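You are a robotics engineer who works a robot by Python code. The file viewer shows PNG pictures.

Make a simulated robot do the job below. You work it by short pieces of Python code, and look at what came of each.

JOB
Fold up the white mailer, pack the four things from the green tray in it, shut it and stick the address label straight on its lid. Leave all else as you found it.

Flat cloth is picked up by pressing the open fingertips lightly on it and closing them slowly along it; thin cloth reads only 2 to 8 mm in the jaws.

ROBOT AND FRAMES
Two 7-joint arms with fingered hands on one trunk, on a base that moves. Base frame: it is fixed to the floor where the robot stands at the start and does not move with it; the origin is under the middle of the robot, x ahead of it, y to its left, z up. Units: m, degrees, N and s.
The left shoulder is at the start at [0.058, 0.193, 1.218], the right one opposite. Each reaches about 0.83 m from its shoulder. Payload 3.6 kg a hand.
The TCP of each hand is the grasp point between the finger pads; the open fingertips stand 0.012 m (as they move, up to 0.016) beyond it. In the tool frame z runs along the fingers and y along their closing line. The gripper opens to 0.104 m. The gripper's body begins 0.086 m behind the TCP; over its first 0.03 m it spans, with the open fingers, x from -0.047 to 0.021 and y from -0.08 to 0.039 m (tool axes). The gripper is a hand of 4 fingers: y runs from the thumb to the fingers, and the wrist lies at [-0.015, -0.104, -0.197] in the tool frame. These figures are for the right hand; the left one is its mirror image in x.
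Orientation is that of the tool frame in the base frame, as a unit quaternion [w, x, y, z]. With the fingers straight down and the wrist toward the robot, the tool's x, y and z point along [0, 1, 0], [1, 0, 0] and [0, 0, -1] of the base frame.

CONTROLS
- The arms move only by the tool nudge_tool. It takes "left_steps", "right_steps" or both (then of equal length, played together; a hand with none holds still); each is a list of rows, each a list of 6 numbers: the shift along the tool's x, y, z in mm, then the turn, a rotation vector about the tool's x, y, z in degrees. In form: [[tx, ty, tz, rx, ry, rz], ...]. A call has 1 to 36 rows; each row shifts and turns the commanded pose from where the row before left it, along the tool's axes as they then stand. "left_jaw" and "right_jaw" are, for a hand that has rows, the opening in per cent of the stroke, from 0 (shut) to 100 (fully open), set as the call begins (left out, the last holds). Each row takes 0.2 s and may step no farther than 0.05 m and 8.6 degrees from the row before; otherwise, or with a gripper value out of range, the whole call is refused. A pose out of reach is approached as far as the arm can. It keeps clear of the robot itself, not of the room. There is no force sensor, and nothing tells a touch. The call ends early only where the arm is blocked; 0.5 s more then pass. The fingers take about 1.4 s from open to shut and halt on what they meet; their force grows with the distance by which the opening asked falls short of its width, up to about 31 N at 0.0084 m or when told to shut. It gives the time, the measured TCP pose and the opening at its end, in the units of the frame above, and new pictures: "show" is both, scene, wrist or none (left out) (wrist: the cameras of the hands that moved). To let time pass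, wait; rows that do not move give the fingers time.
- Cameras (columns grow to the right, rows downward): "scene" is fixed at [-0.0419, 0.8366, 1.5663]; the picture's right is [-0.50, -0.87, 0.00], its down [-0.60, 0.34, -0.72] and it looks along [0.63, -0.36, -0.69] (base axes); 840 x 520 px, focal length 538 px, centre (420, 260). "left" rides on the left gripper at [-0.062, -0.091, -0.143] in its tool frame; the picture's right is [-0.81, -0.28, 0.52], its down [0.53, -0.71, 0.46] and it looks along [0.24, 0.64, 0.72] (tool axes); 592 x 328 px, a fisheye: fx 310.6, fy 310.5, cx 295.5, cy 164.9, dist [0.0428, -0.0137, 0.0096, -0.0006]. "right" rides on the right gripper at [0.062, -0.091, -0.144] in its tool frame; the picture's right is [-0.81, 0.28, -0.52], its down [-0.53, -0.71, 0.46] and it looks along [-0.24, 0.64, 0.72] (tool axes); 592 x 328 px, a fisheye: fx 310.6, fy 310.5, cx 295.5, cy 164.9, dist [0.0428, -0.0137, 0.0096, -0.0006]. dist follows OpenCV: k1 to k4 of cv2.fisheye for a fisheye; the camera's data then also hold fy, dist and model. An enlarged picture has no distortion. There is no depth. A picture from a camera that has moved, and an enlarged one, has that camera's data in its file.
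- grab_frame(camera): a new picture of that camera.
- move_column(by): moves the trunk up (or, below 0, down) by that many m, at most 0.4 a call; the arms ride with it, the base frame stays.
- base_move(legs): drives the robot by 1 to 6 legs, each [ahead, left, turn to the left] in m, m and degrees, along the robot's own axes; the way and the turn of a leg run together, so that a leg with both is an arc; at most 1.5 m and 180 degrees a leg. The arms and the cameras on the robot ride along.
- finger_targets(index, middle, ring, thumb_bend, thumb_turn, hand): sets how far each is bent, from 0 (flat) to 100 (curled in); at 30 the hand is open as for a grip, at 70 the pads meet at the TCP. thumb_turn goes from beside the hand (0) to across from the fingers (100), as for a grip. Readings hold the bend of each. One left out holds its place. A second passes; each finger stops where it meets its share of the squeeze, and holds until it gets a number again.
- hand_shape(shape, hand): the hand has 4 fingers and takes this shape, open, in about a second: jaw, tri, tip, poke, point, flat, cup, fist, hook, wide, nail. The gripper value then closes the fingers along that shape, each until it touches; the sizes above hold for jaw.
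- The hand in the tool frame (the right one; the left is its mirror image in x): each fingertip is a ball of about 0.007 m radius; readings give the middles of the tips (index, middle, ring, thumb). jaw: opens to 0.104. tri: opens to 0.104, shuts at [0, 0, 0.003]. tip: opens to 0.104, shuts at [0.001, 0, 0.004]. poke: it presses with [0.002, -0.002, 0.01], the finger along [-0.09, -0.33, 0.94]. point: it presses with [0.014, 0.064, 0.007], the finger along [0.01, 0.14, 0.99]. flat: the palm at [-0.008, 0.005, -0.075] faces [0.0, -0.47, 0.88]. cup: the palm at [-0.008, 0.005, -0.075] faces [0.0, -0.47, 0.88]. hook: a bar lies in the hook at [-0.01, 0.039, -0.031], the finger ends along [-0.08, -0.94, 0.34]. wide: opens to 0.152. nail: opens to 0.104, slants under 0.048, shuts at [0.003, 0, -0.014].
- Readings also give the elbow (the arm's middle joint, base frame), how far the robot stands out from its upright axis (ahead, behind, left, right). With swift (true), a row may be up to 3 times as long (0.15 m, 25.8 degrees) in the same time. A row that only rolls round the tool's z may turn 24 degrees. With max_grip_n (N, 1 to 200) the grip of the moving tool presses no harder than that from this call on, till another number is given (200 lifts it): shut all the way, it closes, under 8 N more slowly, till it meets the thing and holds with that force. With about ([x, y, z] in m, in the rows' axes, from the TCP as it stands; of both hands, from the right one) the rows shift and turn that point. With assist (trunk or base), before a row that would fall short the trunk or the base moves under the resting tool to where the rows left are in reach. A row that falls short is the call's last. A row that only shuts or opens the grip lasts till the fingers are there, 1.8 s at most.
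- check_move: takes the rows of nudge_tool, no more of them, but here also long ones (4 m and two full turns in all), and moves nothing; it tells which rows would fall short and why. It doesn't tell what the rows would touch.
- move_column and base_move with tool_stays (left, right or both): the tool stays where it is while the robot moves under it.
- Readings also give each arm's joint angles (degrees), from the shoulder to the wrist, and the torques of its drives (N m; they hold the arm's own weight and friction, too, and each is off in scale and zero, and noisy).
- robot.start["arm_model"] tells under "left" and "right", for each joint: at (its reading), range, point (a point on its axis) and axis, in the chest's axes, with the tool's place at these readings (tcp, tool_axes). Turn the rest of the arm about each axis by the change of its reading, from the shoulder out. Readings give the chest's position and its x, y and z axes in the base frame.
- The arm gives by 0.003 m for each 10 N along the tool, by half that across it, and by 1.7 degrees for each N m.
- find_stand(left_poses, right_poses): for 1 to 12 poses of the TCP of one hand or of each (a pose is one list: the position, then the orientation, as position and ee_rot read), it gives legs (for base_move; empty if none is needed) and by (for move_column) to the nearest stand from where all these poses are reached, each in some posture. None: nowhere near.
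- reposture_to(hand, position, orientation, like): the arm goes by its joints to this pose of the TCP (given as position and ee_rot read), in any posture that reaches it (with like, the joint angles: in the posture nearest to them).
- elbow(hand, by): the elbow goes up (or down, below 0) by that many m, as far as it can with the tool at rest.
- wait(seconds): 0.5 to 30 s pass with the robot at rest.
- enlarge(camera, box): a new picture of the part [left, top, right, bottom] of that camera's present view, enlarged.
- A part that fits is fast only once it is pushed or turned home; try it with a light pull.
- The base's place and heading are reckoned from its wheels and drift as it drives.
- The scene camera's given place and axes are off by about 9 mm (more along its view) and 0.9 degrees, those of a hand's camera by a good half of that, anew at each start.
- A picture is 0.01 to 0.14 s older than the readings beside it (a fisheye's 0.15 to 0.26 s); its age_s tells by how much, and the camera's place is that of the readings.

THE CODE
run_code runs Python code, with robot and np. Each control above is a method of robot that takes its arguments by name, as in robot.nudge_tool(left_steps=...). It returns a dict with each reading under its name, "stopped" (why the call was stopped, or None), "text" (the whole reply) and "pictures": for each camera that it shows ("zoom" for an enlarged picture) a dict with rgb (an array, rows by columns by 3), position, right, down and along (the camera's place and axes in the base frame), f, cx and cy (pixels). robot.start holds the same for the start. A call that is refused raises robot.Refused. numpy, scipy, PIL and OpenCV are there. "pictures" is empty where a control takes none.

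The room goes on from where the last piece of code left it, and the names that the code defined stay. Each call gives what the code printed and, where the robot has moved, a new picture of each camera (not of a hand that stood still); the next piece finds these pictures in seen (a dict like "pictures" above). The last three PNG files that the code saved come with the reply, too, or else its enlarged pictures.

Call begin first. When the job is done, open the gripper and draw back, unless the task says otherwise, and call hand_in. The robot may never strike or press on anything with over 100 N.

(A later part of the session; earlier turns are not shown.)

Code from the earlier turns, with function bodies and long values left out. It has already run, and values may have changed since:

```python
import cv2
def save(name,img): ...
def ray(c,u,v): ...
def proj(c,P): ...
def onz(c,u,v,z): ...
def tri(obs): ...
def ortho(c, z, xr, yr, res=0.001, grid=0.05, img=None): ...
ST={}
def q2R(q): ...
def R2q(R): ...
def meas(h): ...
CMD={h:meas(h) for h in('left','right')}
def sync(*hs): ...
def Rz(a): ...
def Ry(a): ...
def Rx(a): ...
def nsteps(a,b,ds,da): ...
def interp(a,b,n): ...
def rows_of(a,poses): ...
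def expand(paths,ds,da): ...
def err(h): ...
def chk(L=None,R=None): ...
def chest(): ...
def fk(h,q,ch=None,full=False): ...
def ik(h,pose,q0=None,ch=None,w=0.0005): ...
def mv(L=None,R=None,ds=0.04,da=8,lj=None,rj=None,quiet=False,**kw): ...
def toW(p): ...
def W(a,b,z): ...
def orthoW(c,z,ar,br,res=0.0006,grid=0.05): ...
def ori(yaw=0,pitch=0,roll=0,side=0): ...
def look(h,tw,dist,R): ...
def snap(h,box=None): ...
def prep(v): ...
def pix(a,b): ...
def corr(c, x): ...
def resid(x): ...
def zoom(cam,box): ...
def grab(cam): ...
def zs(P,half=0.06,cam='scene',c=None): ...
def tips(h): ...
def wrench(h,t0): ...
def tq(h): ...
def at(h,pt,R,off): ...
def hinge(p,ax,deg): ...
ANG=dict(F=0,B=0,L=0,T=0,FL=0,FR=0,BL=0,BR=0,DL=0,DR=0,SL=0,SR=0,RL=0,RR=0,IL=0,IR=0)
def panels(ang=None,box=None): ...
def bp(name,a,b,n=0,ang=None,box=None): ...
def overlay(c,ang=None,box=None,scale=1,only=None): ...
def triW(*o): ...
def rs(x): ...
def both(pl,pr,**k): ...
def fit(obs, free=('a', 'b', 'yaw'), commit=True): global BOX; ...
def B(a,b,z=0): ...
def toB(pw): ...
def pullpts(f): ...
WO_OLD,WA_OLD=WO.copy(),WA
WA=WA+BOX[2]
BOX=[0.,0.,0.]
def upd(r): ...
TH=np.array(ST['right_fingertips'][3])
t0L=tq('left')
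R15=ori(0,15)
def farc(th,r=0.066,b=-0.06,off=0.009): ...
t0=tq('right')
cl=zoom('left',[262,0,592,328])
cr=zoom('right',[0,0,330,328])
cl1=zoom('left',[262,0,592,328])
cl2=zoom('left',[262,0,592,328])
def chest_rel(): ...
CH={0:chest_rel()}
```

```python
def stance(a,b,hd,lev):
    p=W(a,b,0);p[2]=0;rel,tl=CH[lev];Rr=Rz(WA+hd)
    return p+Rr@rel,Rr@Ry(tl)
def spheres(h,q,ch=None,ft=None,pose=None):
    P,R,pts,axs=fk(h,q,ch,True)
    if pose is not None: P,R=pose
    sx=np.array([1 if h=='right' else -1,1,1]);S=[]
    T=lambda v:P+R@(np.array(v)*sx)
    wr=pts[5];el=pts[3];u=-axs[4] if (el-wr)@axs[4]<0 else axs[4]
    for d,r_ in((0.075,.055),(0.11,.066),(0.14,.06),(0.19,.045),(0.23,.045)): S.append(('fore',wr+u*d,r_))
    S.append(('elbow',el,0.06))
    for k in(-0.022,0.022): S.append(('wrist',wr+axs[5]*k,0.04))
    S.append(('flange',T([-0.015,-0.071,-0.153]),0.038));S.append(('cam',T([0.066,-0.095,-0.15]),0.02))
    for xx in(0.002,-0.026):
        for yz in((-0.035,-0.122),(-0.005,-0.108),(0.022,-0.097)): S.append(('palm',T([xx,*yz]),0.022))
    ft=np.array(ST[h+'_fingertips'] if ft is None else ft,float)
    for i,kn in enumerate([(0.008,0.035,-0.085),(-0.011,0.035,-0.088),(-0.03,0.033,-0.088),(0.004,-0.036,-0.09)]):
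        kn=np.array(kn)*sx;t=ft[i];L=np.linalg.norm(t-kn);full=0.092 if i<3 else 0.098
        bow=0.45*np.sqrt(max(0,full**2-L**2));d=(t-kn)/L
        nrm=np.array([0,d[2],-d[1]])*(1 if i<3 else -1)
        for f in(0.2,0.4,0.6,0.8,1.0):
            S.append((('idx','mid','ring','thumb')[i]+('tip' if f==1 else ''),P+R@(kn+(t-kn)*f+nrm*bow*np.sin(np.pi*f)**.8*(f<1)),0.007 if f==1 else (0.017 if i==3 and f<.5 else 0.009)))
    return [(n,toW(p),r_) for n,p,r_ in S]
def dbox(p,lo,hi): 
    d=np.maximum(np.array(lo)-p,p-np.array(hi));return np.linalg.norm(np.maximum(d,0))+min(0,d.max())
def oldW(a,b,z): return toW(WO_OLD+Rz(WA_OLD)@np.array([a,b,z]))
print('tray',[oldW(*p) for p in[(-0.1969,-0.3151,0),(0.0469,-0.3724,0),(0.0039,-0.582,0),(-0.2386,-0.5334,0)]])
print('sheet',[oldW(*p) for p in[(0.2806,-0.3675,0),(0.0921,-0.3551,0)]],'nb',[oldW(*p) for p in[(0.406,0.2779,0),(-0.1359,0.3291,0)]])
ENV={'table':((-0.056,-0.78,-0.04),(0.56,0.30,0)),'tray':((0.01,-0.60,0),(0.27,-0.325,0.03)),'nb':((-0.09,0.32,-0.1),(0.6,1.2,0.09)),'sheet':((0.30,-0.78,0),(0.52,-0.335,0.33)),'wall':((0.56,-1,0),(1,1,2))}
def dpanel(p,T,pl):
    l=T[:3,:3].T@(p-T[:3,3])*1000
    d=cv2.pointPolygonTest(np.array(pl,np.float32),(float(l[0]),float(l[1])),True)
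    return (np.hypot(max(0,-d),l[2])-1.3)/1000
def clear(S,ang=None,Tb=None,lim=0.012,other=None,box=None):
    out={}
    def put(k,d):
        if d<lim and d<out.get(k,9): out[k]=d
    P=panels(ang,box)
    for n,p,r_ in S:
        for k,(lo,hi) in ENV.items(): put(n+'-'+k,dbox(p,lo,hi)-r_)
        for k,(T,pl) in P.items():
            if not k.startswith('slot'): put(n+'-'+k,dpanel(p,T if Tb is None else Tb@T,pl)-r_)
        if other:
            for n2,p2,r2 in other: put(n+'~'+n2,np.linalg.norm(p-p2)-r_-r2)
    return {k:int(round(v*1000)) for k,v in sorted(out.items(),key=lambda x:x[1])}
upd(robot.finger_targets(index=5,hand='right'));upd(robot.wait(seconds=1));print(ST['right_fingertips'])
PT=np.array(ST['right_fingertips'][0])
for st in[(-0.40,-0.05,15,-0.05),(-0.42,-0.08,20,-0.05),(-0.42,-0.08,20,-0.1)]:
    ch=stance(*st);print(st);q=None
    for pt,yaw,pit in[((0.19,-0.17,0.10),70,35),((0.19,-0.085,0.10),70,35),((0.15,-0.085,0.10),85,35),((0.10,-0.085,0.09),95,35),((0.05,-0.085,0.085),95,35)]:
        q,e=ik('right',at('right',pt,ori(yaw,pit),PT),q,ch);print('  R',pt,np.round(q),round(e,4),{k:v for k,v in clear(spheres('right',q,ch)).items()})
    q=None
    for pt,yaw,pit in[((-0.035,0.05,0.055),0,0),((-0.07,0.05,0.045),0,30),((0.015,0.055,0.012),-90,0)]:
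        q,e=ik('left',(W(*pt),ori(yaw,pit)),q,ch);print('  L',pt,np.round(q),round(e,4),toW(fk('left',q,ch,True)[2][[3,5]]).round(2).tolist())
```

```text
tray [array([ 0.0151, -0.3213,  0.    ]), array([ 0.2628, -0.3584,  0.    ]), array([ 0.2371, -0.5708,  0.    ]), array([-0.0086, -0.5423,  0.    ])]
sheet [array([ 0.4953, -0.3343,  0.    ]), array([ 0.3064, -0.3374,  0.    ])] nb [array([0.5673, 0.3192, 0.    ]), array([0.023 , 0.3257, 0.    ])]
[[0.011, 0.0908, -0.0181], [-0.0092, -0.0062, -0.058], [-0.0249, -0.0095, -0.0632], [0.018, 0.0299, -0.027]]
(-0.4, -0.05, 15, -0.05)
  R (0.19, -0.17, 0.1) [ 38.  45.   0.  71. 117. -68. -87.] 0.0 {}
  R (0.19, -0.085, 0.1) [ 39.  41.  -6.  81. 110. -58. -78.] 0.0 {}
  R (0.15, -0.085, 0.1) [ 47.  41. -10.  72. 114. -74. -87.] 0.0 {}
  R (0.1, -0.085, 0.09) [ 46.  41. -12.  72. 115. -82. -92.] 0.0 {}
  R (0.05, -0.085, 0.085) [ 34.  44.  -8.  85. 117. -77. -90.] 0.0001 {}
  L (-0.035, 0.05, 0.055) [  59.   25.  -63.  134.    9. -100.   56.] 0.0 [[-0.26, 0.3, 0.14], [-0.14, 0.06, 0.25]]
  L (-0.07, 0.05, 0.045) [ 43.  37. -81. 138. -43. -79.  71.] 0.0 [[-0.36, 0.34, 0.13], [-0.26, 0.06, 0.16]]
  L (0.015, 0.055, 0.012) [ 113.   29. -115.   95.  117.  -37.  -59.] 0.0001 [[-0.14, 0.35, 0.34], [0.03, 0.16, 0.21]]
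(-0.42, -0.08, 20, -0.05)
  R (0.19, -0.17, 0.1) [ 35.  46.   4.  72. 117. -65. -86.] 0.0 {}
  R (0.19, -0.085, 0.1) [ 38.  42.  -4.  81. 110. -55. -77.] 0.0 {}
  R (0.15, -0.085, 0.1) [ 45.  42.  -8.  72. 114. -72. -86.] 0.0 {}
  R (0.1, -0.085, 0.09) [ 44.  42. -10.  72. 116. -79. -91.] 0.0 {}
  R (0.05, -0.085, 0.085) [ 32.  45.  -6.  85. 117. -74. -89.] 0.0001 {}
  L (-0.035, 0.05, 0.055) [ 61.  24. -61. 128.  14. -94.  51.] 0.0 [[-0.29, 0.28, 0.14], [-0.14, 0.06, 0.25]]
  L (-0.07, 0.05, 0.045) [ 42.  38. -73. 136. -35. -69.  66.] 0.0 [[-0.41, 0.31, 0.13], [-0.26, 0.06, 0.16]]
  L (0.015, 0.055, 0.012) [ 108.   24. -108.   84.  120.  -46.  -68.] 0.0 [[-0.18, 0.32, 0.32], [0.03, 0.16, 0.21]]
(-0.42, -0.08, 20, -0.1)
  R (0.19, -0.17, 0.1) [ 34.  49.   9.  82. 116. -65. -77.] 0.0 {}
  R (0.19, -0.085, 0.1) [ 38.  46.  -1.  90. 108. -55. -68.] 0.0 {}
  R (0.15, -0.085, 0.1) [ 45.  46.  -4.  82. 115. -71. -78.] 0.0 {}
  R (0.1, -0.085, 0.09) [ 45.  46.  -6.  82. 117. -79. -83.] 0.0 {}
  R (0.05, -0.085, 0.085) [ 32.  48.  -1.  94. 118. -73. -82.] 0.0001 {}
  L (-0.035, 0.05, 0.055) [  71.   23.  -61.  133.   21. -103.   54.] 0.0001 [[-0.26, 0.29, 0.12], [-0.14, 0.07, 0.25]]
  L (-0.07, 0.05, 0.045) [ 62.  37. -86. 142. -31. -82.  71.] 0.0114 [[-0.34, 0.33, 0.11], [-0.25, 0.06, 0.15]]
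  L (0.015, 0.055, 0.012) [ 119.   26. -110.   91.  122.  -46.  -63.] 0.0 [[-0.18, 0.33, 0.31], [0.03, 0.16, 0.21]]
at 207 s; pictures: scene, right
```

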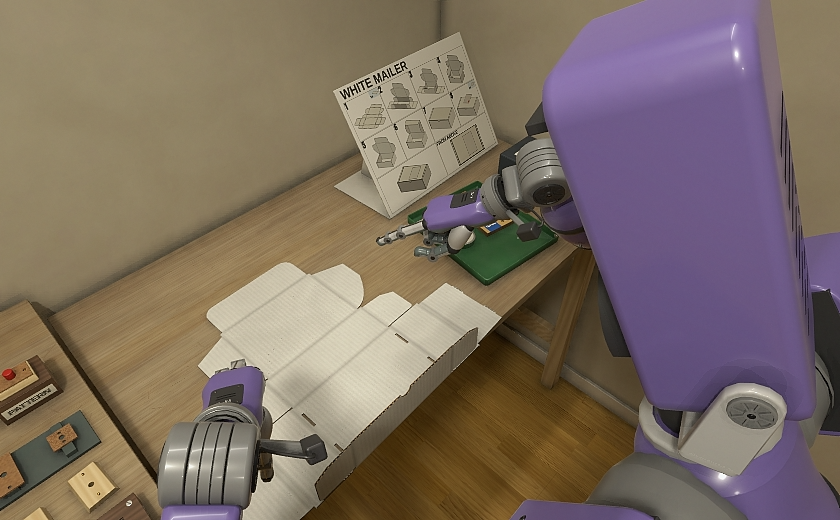

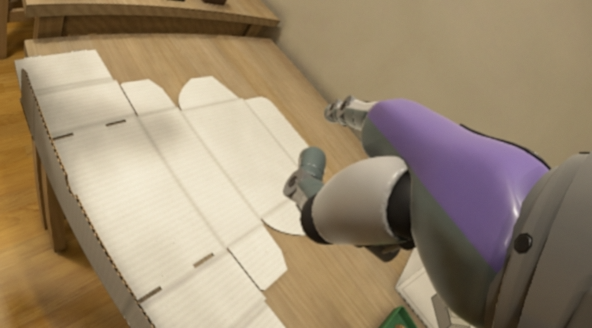

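```python
print(toW([*ST['robot x, y, heading'][:2],0]))
for st in[(-0.46,-0.03,10,-0.05),(-0.46,-0.03,10,0),(-0.48,-0.02,8,-0.05)]:
    ch=stance(*st);print(st);q=None
    for pt,yaw,pit in[((0.19,-0.17,0.10),70,35),((0.19,-0.085,0.10),70,35),((0.15,-0.085,0.10),85,35),((0.10,-0.085,0.09),95,35),((0.05,-0.085,0.085),95,35)]:
        q,e=ik('right',at('right',pt,ori(yaw,pit),PT),q,ch);print('  R',pt,np.round(q),round(e,4),{k:v for k,v in clear(spheres('right',q,ch),lim=0.03).items()})
    q=None
    for pt,yaw,pit in[((-0.035,0.05,0.055),0,0),((-0.07,0.05,0.045),0,30),((0.015,0.055,0.012),-90,0)]:
        q,e=ik('left',(W(*pt),ori(yaw,pit)),q,ch);print('  L',pt,np.round(q),round(e,4),toW(fk('left',q,ch,True)[2][[3,5]]).round(2).tolist())
```

```text
[-0.5075 -0.0166 -0.7804]
(-0.46, -0.03, 10, -0.05)
  R (0.19, -0.17, 0.1) [ 68.  37. -12.  39. 110. -79. -96.] 0.0 {}
  R (0.19, -0.085, 0.1) [ 62.  32. -14.  55. 107. -68. -86.] 0.0 {}
  R (0.15, -0.085, 0.1) [ 72.  30. -19.  38. 108. -85. -98.] 0.0 {}
  R (0.1, -0.085, 0.09) [  71.   31.  -21.   39.  108.  -93. -102.] 0.0 {}
  R (0.05, -0.085, 0.085) [ 56.  36. -17.  62. 112. -88. -95.] 0.0 {'wrist-tray': 29}
  L (-0.035, 0.05, 0.055) [ 62.  23. -60. 124.  12. -97.  56.] 0.0 [[-0.27, 0.3, 0.15], [-0.14, 0.06, 0.25]]
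  L (-0.07, 0.05, 0.045) [ 48.  33. -76. 132. -36. -80.  71.] 0.0 [[-0.35, 0.34, 0.13], [-0.26, 0.06, 0.16]]
  L (0.015, 0.055, 0.012) [ 108.   27. -108.   83.  118.  -43.  -62.] 0.0 [[-0.17, 0.34, 0.32], [0.03, 0.16, 0.21]]
(-0.46, -0.03, 10, 0)
  R (0.19, -0.17, 0.1) [  77.   29.  -15.    4.  107.  -84. -117.] 0.0185 {}
  R (0.19, -0.085, 0.1) [  78.   22.  -16.    4.  106.  -77. -116.] 0.0055 {}
  R (0.15, -0.085, 0.1) [  80.   22.  -19.    4.  102.  -89. -119.] 0.0185 {}
  R (0.1, -0.085, 0.09) [  79.   22.  -19.    4.   97.  -97. -123.] 0.0184 {}
  R (0.05, -0.085, 0.085) [  76.   22.  -19.    4.   98.  -98. -126.] 0.0154 {'wrist-tray': 22, 'thumb-IR': 24, 'thumb-RR': 24, 'thumb-SR': 24, 'thumb-table': 27, 'cam-tray': 27, 'thumb-BR': 30}
  L (-0.035, 0.05, 0.055) [ 52.  23. -60. 116.   7. -87.  54.] 0.0001 [[-0.3, 0.3, 0.18], [-0.14, 0.07, 0.25]]
  L (-0.07, 0.05, 0.045) [ 35.  32. -70. 122. -41. -68.  74.] 0.0 [[-0.4, 0.32, 0.17], [-0.26, 0.06, 0.16]]
  L (0.015, 0.055, 0.012) [ 115.   10. -144.   72.   -1.   31.   76.] 0.0001 [[-0.14, 0.26, 0.42], [0.03, 0.16, 0.21]]
(-0.48, -0.02, 8, -0.05)
  R (0.19, -0.17, 0.1) [  81.   31.  -14.   19.  105.  -84. -105.] 0.0083 {}
  R (0.19, -0.085, 0.1) [ 71.  28. -15.  40. 104. -73. -92.] 0.0002 {}
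  R (0.15, -0.085, 0.1) [  91.   22.  -19.    4.  100.  -91. -114.] 0.0086 {}
  R (0.1, -0.085, 0.09) [  90.   22.  -19.    4.   95.  -99. -119.] 0.0078 {}
  R (0.05, -0.085, 0.085) [  86.   22.  -19.    4.   96. -102. -121.] 0.0263 {'wrist-tray': 16, 'thumb-IR': 20, 'thumb-RR': 20, 'thumb-SR': 22, 'cam-tray': 23, 'thumb-table': 24, 'thumb-BR': 25, 'flange-tray': 26}
  L (-0.035, 0.05, 0.055) [ 64.  23. -59. 121.  13. -96.  57.] 0.0 [[-0.27, 0.3, 0.15], [-0.14, 0.06, 0.25]]
  L (-0.07, 0.05, 0.045) [ 49.  32. -74. 130. -35. -81.  72.] 0.0 [[-0.35, 0.34, 0.13], [-0.26, 0.06, 0.16]]
  L (0.015, 0.055, 0.012) [ 107.   27. -105.   79.  119.  -45.  -63.] 0.0 [[-0.17, 0.34, 0.32], [0.03, 0.16, 0.21]]
at 207 s; pictures: none, as the robot has not moved
```

```python
upd(robot.move_column(by=0.05))
def goto(a,b,hd,**k):
    x,y,h0=ST['robot x, y, heading'];d=Rz(-h0)@(W(a,b,0)-[x,y,0])
    dh=WA+hd-h0
    r=upd(robot.base_move(legs=[[float(d[0]),float(d[1]),0],[0,0,float(dh)]] if abs(dh)>0.5 else [[float(d[0]),float(d[1]),0]],**k));sync()
    print('base',r['stopped'],toW([*ST['robot x, y, heading'][:2],0]),ST['robot x, y, heading'][2]-WA)
goto(-0.44,-0.04,12)
mv(L=(W(-0.05,0.13,0.2),ori(-15,0)),R=(W(0.0,-0.2,0.2),ori(40,10)))
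upd(robot.wait(seconds=0.6))
cl=zoom('left',[262,0,592,328]);cr=zoom('right',[0,0,330,328])
save('a.png',np.hstack([overlay(cl),overlay(cr)]))
```

```text
base None [-0.4419 -0.0405 -0.7804] 11.909107982534952
left W [-0.0506  0.1309  0.1954] err [-0.8  0.7 -4.6] [ 0.3 -0.2  0.1] w 0.1028 J [77.2, 39.7, -41.6, 139.1, 50.7, -100.5, 43.8]
right W [-0.0008 -0.1996  0.2   ] err [-0.9  0.2  0. ] [ 0.1 -0.2 -0.1] w 0.0468 J [17.7, 62.1, 23.7, 141.8, 70.4, -72.1, 12.0]
at 213 s; pictures: scene, right, left, a.png
```

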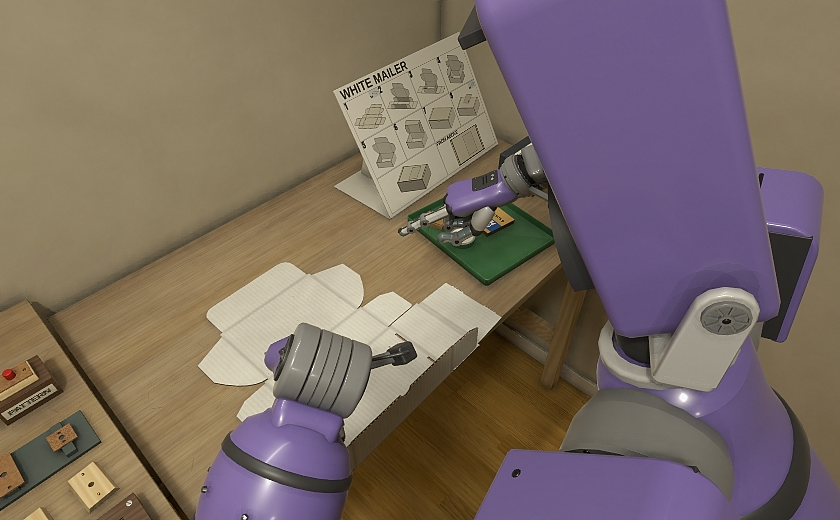

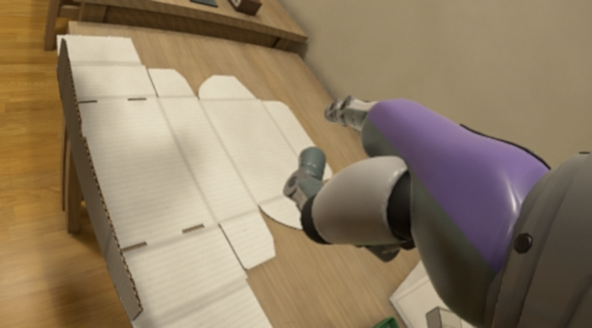

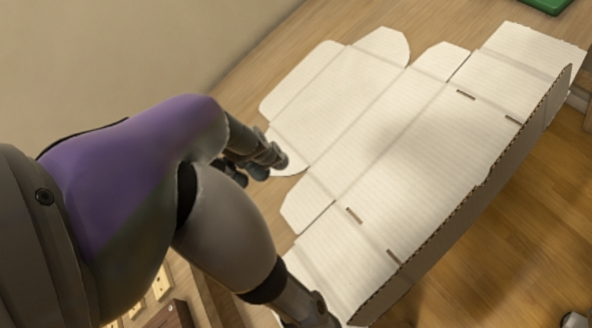

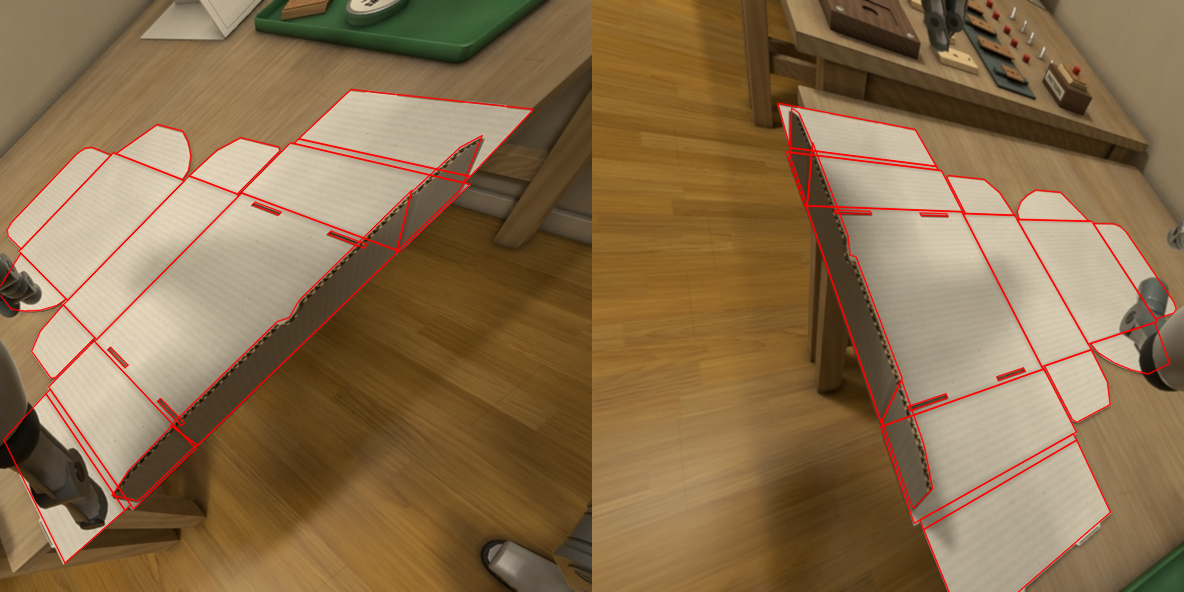

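```python
ANG['F']=91;sync()
def oB(yaw=0,pitch=0,roll=0,side=0): return ori(yaw+BOX[2],pitch,roll,side)
def WB(a,b,z): return W(*B(a,b,z))
mv(L=(WB(-0.074,0.035,0.12),oB(0,0)),lj=40)
mv(L=(WB(-0.074,0.035,0.056),oB(0,0)),ds=0.02)
print([toB(t) for t in tips('left')])
mv(L=CMD['left'],lj=0,max_grip_n=15);upd(robot.wait(seconds=0.7));print(ST['left_width'],ST['left_fingertips'])
mv(L=(WB(-0.074+0.033,0.035,0.0565),oB(0,0)),ds=0.008)
BOX[0]+=0.033
cr=zoom('right',[0,0,330,328]);save('a.png',np.hstack([overlay(cr),zs(meas('left')[0],0.05,'right')['rgb']]))
```

```text
left W [-0.07    0.0304  0.1215] err [ 1.2 -0.1  1.5] [-0.   0.2  0.1] w 0.0452 J [77.4, 21.7, -69.3, 136.7, 23.3, -112.6, 72.8]
left W [-0.0727  0.0291  0.0567] err [-0.9 -2.2  0.7] [0.  0.3 0.1] w 0.0409 J [71.9, 25.3, -76.4, 132.4, 14.4, -102.6, 73.6]
[array([-0.047 ,  0.0272,  0.0517]), array([-0.0489,  0.0444,  0.0523]), array([-0.0472,  0.0606,  0.0562]), array([-0.104 ,  0.0327,  0.0537])]
left W [-0.0728  0.0289  0.0568] err [-1.  -2.4  0.8] [0.  0.3 0. ] w 0.0003 J [71.9, 25.3, -76.4, 132.4, 14.4, -102.6, 73.5]
0.0001 [[-0.0065, 0.0033, 0.004], [0.0101, 0.0041, 0.0035], [0.0279, 0.0031, -0.0002], [-0.0002, -0.0102, 0.0036]]
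left W [-0.0397  0.0321  0.061 ] err [-1.6 -0.1  4.5] [0.  0.3 0. ] w 0.0001 J [74.6, 24.6, -74.4, 126.8, 17.7, -98.7, 71.4]
at 219 s; pictures: scene, left, a.png
```

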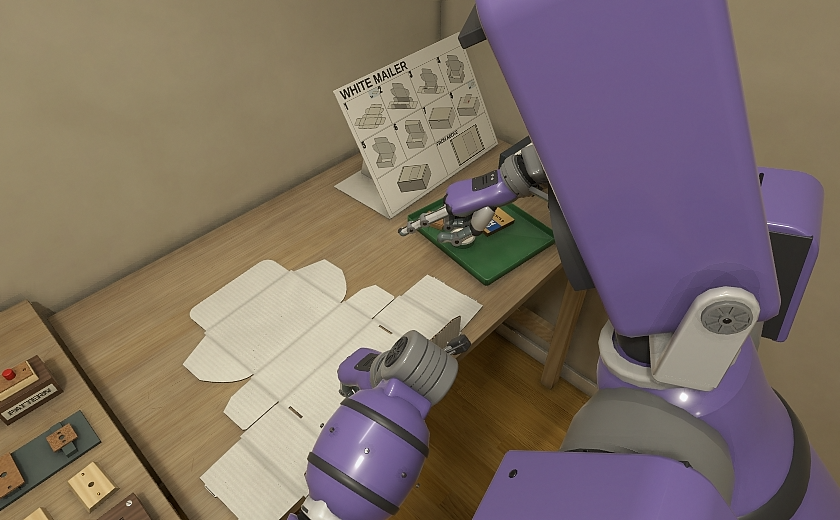

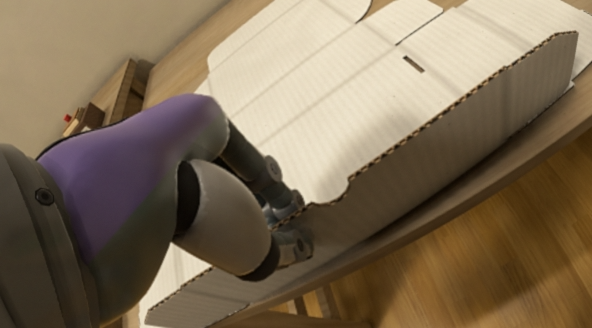

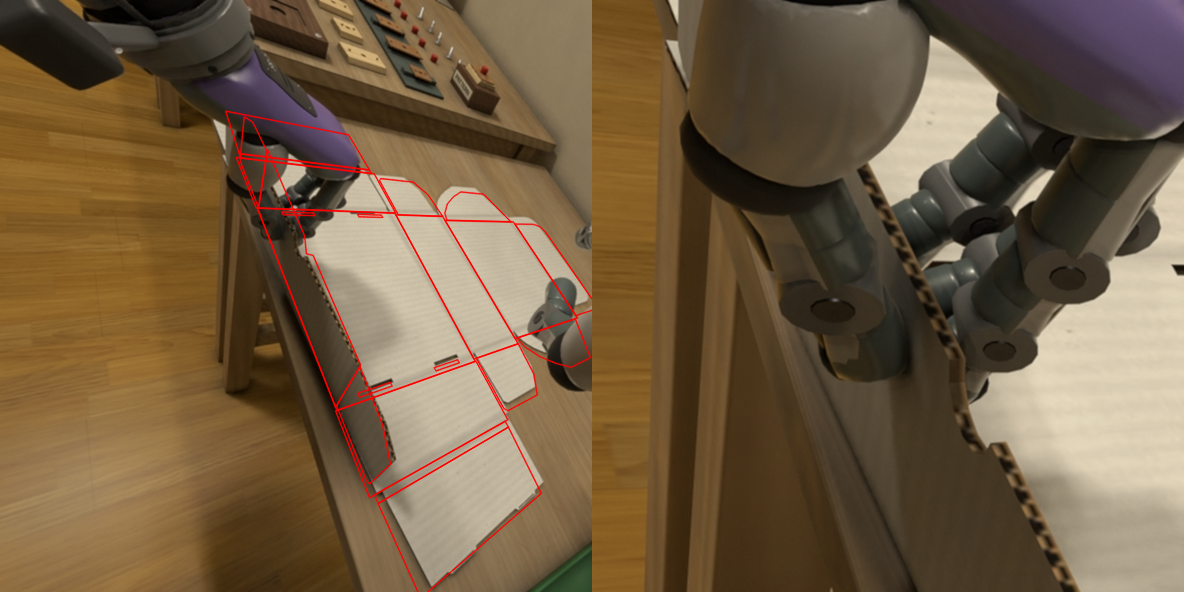

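```python
t0L=tq('left')
z=0.0565
for i in range(5):
    z-=0.002
    mv(L=(WB(-0.074,0.035,z),oB(0,0)),quiet=True);F=wrench('left',t0L);print(z,toB(toW(meas('left')[0])),F)
    if F[2]>4:break
GP=np.array([0,-0.003,0.004])
g0=toB(toW(CMD['left'][0]+CMD['left'][1]@GP));print(g0)
def tiltpose(ph,dr=0):
    v=g0-[-0.075,g0[1],0];v[2]-=dr
    return at('left',B(*(np.array([-0.075,g0[1],0])+Ry(-ph)@v)),oB(0,ph*0.7),GP)
for ph in(6,12,18):
    mv(L=tiltpose(ph),ds=0.006,da=3,quiet=True);print(ph,err('left')[0],wrench('left',t0L))
cr=zoom('right',[0,0,330,328]);save('a.png',overlay(cr))
```

```text
0.0545 [-0.074   0.0352  0.0573] [-0.0163 -0.6487  1.0814]
0.0525 [-0.0739  0.0353  0.0571] [-1.3507  0.6179  6.0279]
[-0.077   0.035   0.0485]
6 [-0.761  -0.8294  5.0658] [0.8746 0.5262 2.9353]
12 [-0.7556  0.5034  5.2803] [ 0.8137 -1.6736  4.5283]
18 [-0.9627  0.4973  5.7337] [ 0.7726 -1.4716  4.6404]
at 223 s; pictures: scene, left, a.png
```

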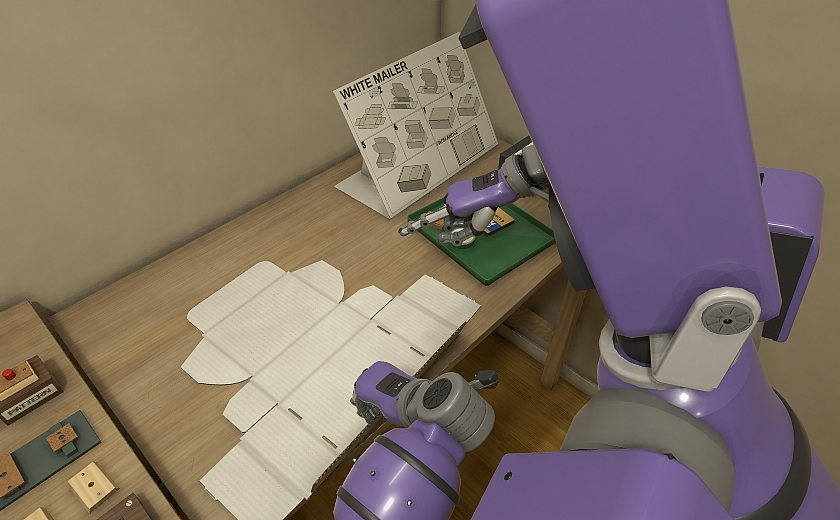

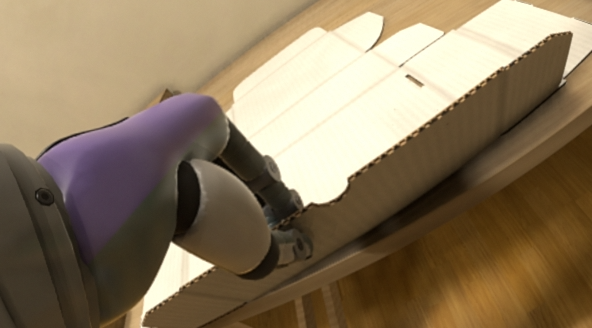

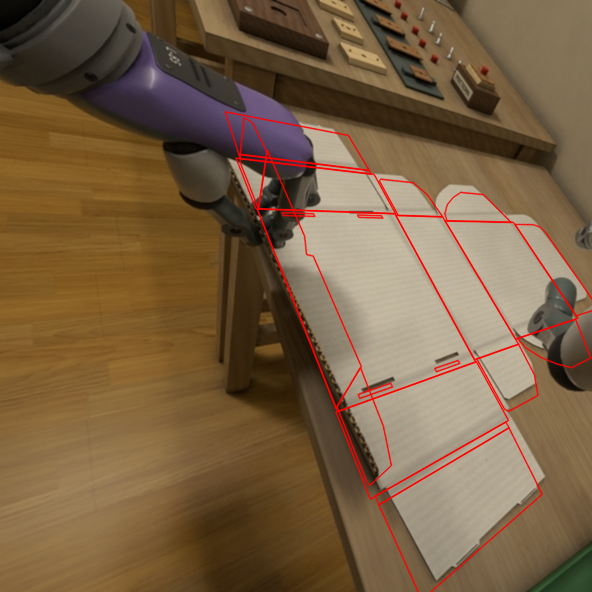

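```python
_panels0=panels
ANG['tilt']=0
def panels(ang=None,box=None):
    P=_panels0(ang,box);t=(ang or {}).get('tilt',ANG['tilt'])
    if t==0: return P
    T0=P['base'][0];M=T0@hinge((-74,0,0),(0,-1,0),t)@np.linalg.inv(T0)
    return {k:(M@T,pl) for k,(T,pl) in P.items()}
for ph in(24,30,36):
    mv(L=tiltpose(ph),ds=0.006,da=3,quiet=True);print(ph,err('left')[0],wrench('left',t0L),ST['left_joint angles'])
cr=zoom('right',[0,0,330,328]);cl=zoom('left',[262,0,592,328]);save('a.png',np.hstack([overlay(cl,{'tilt':18,'F':73}),overlay(cr,{'tilt':18,'F':73})]))
```

```text
24 [-1.2343  0.1342  6.5101] [ 2.6564 -1.7886  3.9224] [68.3, 28.5, -85.9, 134.3, -10.6, -96.2, 77.2]
30 [-1.1204 -0.7031  7.4883] [ 1.803  -0.0707  4.9828] [67.3, 29.1, -89.9, 134.6, -18.3, -95.6, 79.5]
36 [-0.9685 -0.8311  6.9416] [1.829  0.6044 5.9797] [65.8, 29.8, -92.8, 134.3, -25.6, -94.5, 80.9]
at 225 s; pictures: scene, left, a.png
```

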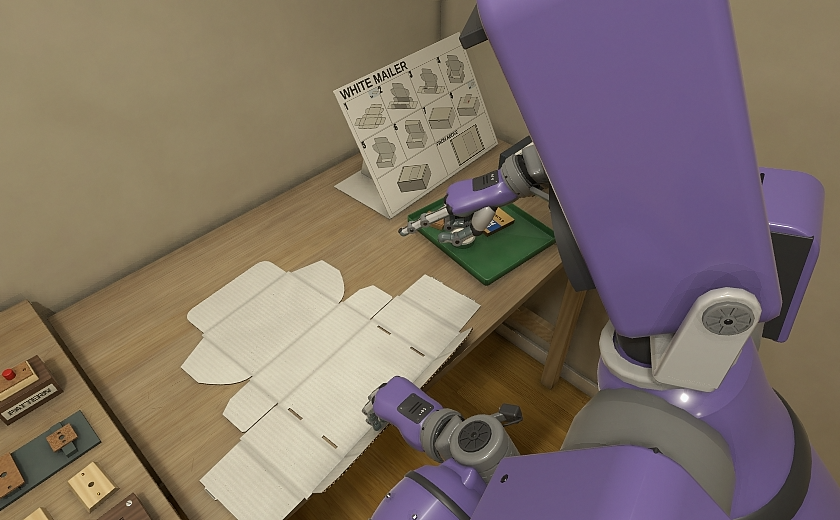

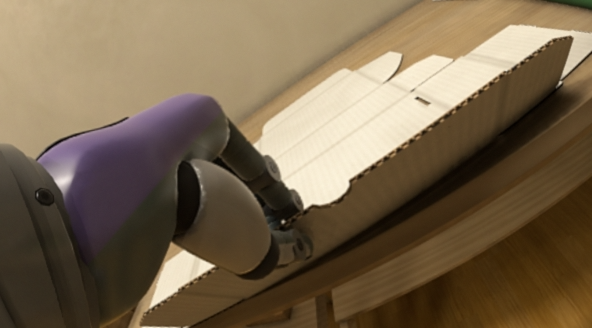

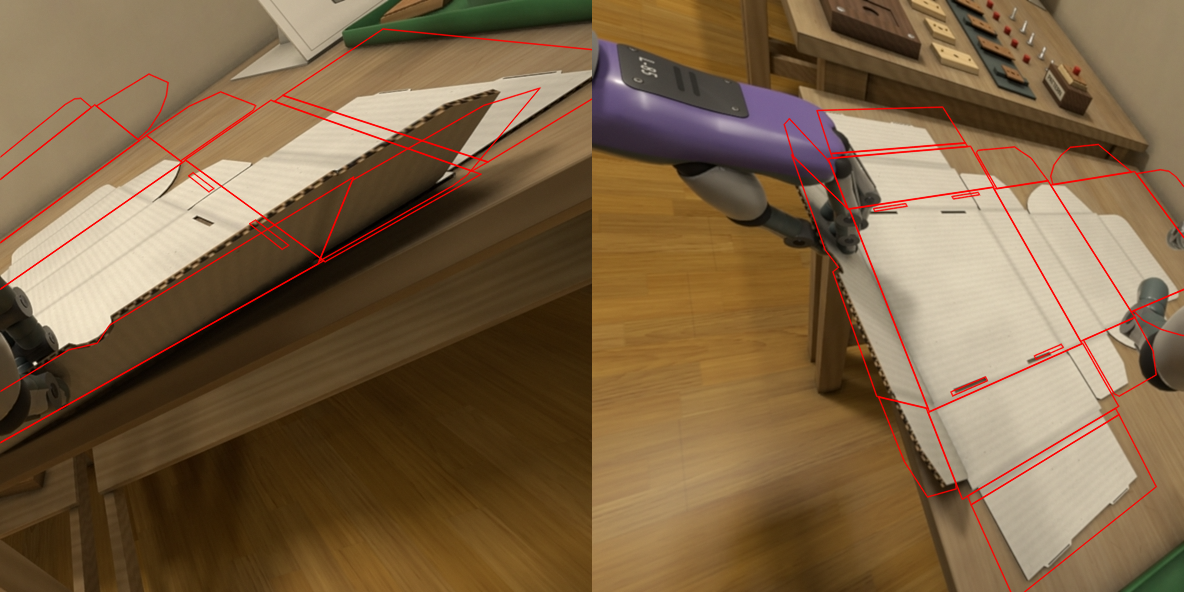

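```python
mv(L=[tiltpose(ph,-0.003) for ph in(30,24,18)],ds=0.006,da=3,quiet=True);print(wrench('left',t0L))
mv(L=CMD['left'],lj=50,quiet=True);upd(robot.wait(seconds=1))
mv(L=(WB(-0.085,0.035,0.14),oB(0,5)))
upd(robot.wait(seconds=0.6))
cr=zoom('right',[0,0,330,328]);cl=zoom('left',[262,0,592,328]);save('a.png',np.hstack([overlay(cl),overlay(cr)]))
```

```text
[ 0.7546 -0.3616 -0.6782]
left W [-0.0524  0.031   0.1422] err [-3.2 -0.6  2.2] [-0.2  0.2  0.2] w 0.0506 J [78.5, 21.1, -67.7, 137.1, 20.1, -112.4, 70.7]
at 231 s; pictures: scene, left, a.png
```

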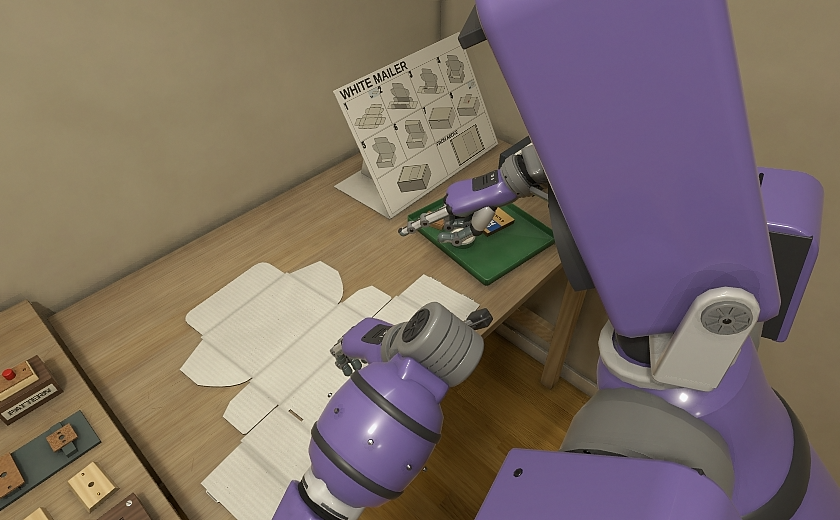

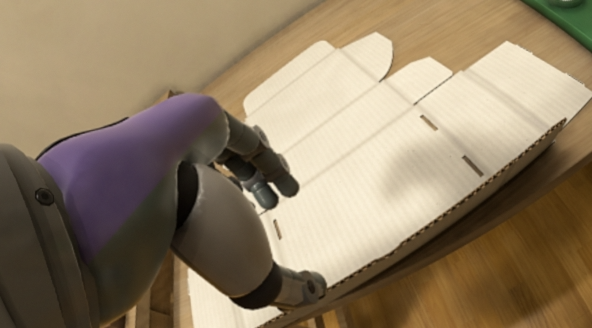

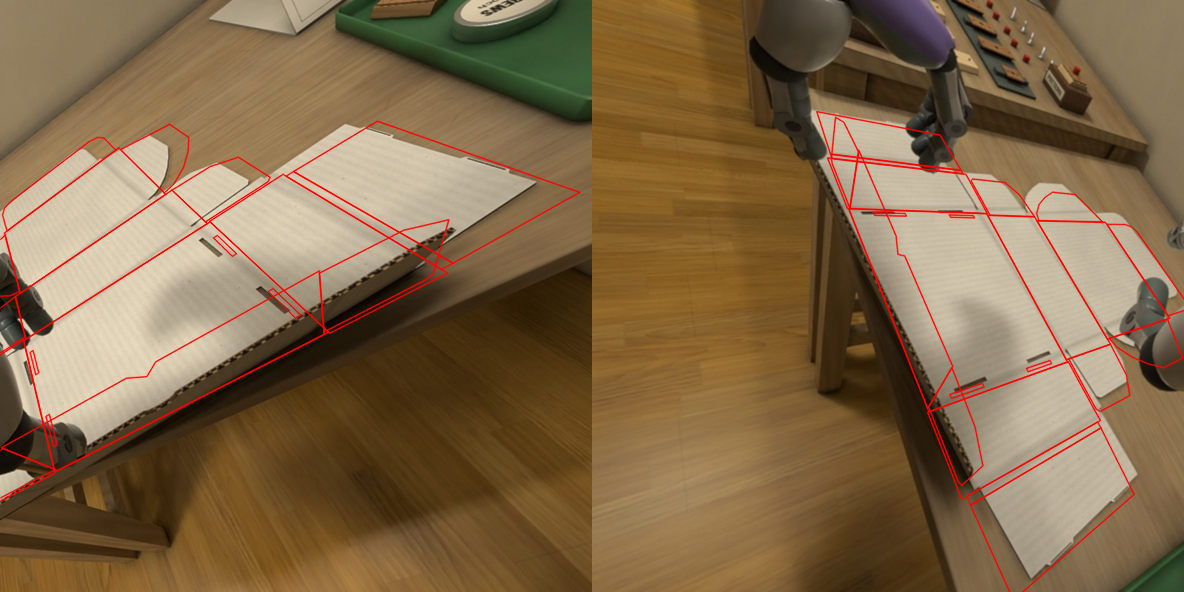

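```python
fit([(cl,'base',-39,-109.5,272,299),(cl,'base',39,-109.5,210,247),(cl,'base',39,109.5,28,372),(cl,'IR',68,-270.5,346,125),(cl,'IR',-68,-270.5,535,183),(cr,'base',39,-109.5,446,356),(cr,'base',-39,-109.5,377,383),(cr,'base',39,109.5,362,212),(cl,'FR',-131,-182.5,453,230),(cr,'FR',-131,-182.5,378,478)],free=('a','b','yaw','F'))
def plan(h,poses,ang=None,ft=None,lim=0.012,other=None,q=None,ch=None,skip=()):
    for i,ps in enumerate(poses):
        q,e=ik(h,ps,q,ch);A=ang[i] if isinstance(ang,list) else ang
        c=clear(spheres(h,q,ch,ft),A,lim=lim,other=other)
        c={k:v for k,v in c.items() if not any(s_ in k for s_ in skip)}
        print(' ',h[0],i,np.round(q).astype(int).tolist(),'IKERR %.3f'%e if e>1e-3 else '',dict(list(c.items())[:7]))
    return q
for pit in(0,-10,-20):
    plan('left',[(WB(-0.08,0.035,0.055),oB(0,10)),(WB(-0.03,0.035,0.16),oB(0,pit/2)),(WB(0.01,0.035,0.26),oB(0,pit))])
plan('right',[at('right',B(0.16,-0.22,0.07),oB(85,28),PT),at('right',B(0.16,-0.085,0.065),oB(85,28),PT),at('right',B(0.08,-0.085,0.075),oB(92,32),PT),at('right',B(0.03,-0.085,0.075),oB(95,32),PT)],lim=0.03)
```

```text
fit {'a': 35.9, 'b': 4.9, 'yaw': 5.3, 'F': 71.8} res [1.  0.2 0.4 1.4 1.9 2.  3.5 2.7 4.5 8.5]
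  l 0 [70, 25, -81, 131, 0, -100, 77]  {}
  l 1 [84, 17, -62, 124, 28, -111, 67]  {}
  l 2 [101, 15, -57, 114, 43, -113, 66]  {}
  l 0 [70, 25, -81, 131, 0, -100, 77]  {}
  l 1 [84, 16, -59, 120, 34, -112, 66]  {}
  l 2 [105, 14, -57, 105, 54, -113, 65]  {}
  l 0 [70, 25, -81, 131, 0, -100, 77]  {}
  l 1 [86, 15, -58, 116, 39, -113, 65]  {}
  l 2 [108, 12, -59, 95, 64, -113, 63]  {}
  r 0 [83, 36, -15, 19, 93, -100, -110] IKERR 0.070 {}
  r 1 [84, 24, -15, 19, 90, -89, -107] IKERR 0.025 {}
  r 2 [72, 27, -12, 35, 95, -96, -103]  {'thumb-SR': 29, 'thumb-RR': 29, 'thumb-IR': 29, 'thumb-BR': 30}
  r 3 [59, 30, -9, 56, 98, -97, -96]  {'thumb-RR': 27, 'thumb-IR': 27, 'thumb-SR': 28}
at 231 s; pictures: none, as the robot has not moved
```

```python
RP=[at('right',(0.19,-0.20,0.075),ori(75,28),PT),at('right',(0.19,-0.085,0.068),ori(80,28),PT),at('right',(0.11,-0.085,0.075),ori(90,32),PT),at('right',(0.06,-0.085,0.075),ori(95,32),PT)]
LP=[(WB(-0.088,0.035,0.055),oB(0,12)),(W(0.03,0.035,0.26),ori(0,-10)),(W(-0.04,0.035,0.06),ori(0,20)),(W(0.01,0.06,0.012),ori(-85,0))]
for st in[(-0.41,-0.07,20,-0.05),(-0.41,-0.09,25,-0.05),(-0.42,-0.07,20,-0.1)]:
    print(st);ch=stance(*st)
    plan('right',RP,ch=ch,lim=0.02);plan('left',LP,ch=ch,skip=('-F','base'))
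```

```text
(-0.41, -0.07, 20, -0.05)
  r 0 [39, 47, 6, 63, 109, -78, -89]  {'thumb-tray': 12}
  r 1 [46, 39, -4, 69, 102, -72, -82]  {}
  r 2 [37, 40, -1, 78, 108, -78, -87]  {}
  r 3 [31, 41, 1, 85, 110, -79, -87]  {}
  l 0 [69, 26, -85, 135, -4, -97, 75]  {}
  l 1 [103, 11, -56, 110, 56, -113, 60]  {}
  l 2 [72, 31, -91, 135, -12, -88, 76]  {}
  l 3 [131, 11, -144, 91, -4, 24, 80]  {'idxtip-table': 1, 'thumbtip-table': 2, 'midtip-table': 2, 'ringtip-table': 5}
(-0.41, -0.09, 25, -0.05)
  r 0 [30, 47, 15, 69, 109, -76, -87]  {'thumb-tray': 12}
  r 1 [39, 40, 3, 74, 102, -70, -80]  {}
  r 2 [30, 40, 6, 82, 108, -75, -85]  {}
  r 3 [24, 41, 7, 89, 110, -77, -86]  {}
  l 0 [70, 26, -85, 134, -2, -93, 71]  {}
  l 1 [100, 6, -54, 107, 53, -113, 53]  {}
  l 2 [67, 30, -84, 134, -10, -81, 68]  {}
  l 3 [109, 22, -108, 86, 118, -45, -64]  {'idxtip-table': 1, 'thumbtip-table': 2, 'midtip-table': 2, 'ringtip-table': 5}
(-0.42, -0.07, 20, -0.1)
  r 0 [41, 51, 8, 70, 111, -78, -82]  {'thumb-tray': 12}
  r 1 [50, 43, -4, 76, 104, -72, -75]  {}
  r 2 [40, 44, 0, 84, 111, -77, -79]  {'fore-tray': 18}
  r 3 [33, 46, 2, 92, 113, -78, -80]  {'fore-tray': 18}
  l 0 [76, 23, -80, 140, 2, -106, 72]  {}
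  l 1 [114, 10, -56, 106, 64, -113, 61]  {}
  l 2 [86, 28, -92, 141, -2, -96, 79]  {}
  l 3 [120, 27, -111, 95, 118, -41, -55]  {'idxtip-table': 1, 'thumbtip-table': 2, 'midtip-table': 2, 'ringtip-table': 5}
at 231 s; pictures: none, as the robot has not moved
```

```python
goto(-0.42,-0.08,22)
mv(L=(W(-0.04,0.06,0.16),ori(0,8)),R=at('right',(0.12,-0.2,0.2),ori(60,20),PT))
upd(robot.wait(seconds=0.6))
cr=zoom('right',[0,0,330,328]);cl=zoom('left',[262,0,592,328]);save('a.png',np.hstack([overlay(cl),overlay(cr)]))
```

```text
base None [-0.4189 -0.0781 -0.7804] 21.70910798253495
left W [-0.039   0.0609  0.1606] err [0.7 1.2 0.6] [-0.1 -0.1 -0.1] w 0.0506 J [80.1, 26.3, -64.9, 139.2, 24.7, -102.1, 61.7]
right W [ 0.0933 -0.2735  0.1514] err [ 3.   1.5 -0.5] [0.2 0.  0.1] w 0.0468 J [6.8, 47.7, 41.3, 114.6, 95.3, -71.5, -42.0]
at 235 s; pictures: scene, right, left, a.png
```

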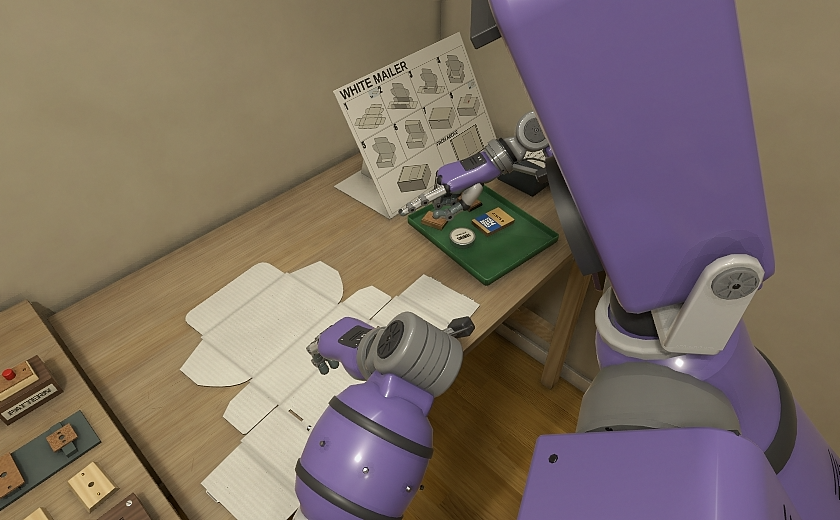

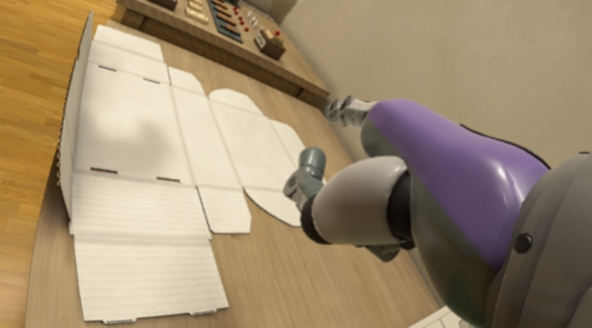

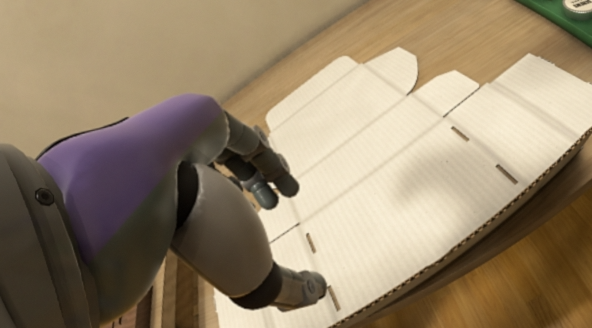

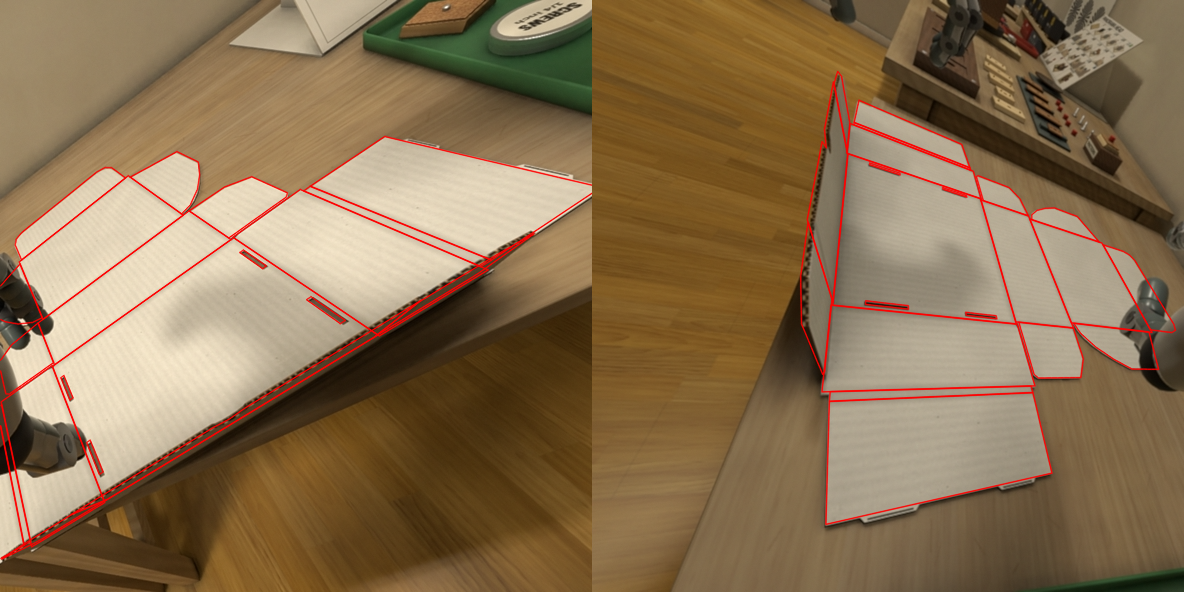

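```python
sync()
g=bp('F',-74-53,-8)
Rg=oB(0,14)
mv(L=at('left',g+[-0.015,0,0.06],Rg,GP),lj=40)
mv(L=at('left',g,Rg,GP),ds=0.015)
mv(L=CMD['left'],lj=0,max_grip_n=25,quiet=True);upd(robot.wait(seconds=0.7));print(ST['left_width'],ST['left_fingertips'])
def bridge(H,yaw,bf):
    # front crease position and tilt for lift H
    L=0.435;af=-0.038+L-np.sqrt(L*L-H*H);t=np.degrees(np.arcsin(H/L))+min(6,H*100)
    wall=np.radians(72+t-min(8,H*60))
    gp=np.array([af,bf,H+0.002])+Rz(yaw)@[-0.053*np.cos(wall),-0.008,0.053*np.sin(wall)]
    return gp,t,af
gp,t,af=bridge(0.03,4.5,0.0);mv(L=at('left',gp,ori(4.5,10),GP),ds=0.01)
gp,t,af=bridge(0.10,1,0.015);mv(L=at('left',gp,ori(1,2),GP),ds=0.01)
upd(robot.wait(seconds=0.6))
cr=zoom('right',[0,0,330,328]);cl=zoom('left',[262,0,592,328]);save('a.png',np.hstack([cl['rgb'],cr['rgb']]))
```

```text
left W [-0.0698 -0.0094  0.1154] err [-3.6  0.8 -1.6] [ 0.1 -0.1 -0. ] w 0.0408 J [74.2, 14.2, -84.2, 138.4, -1.6, -111.3, 72.8]
left W [-0.0534 -0.013   0.0552] err [-1.2 -2.1 -1.8] [ 0.   0.2 -0.2] w 0.041 J [70.8, 17.2, -88.7, 129.6, -6.7, -99.4, 75.5]
0.0 [[-0.0039, 0.0061, 0.0028], [0.0111, 0.005, 0.0036], [0.0268, 0.0015, 0.0001], [-0.0007, -0.0056, 0.0029]]
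left W [-0.0478 -0.0105  0.0849] err [-1.3 -2.3 -3.2] [ 0.4  0.1 -0. ] w 0.0 J [74.3, 15.2, -82.5, 131.1, 3.7, -103.7, 71.9]
left W [-0.0288  0.0045  0.1584] err [-0.3 -2.7 -0.5] [0.2 0.1 0.1] w 0.0 J [83.4, 13.1, -68.0, 129.9, 27.6, -109.3, 65.5]
at 244 s; pictures: scene, left, a.png
```

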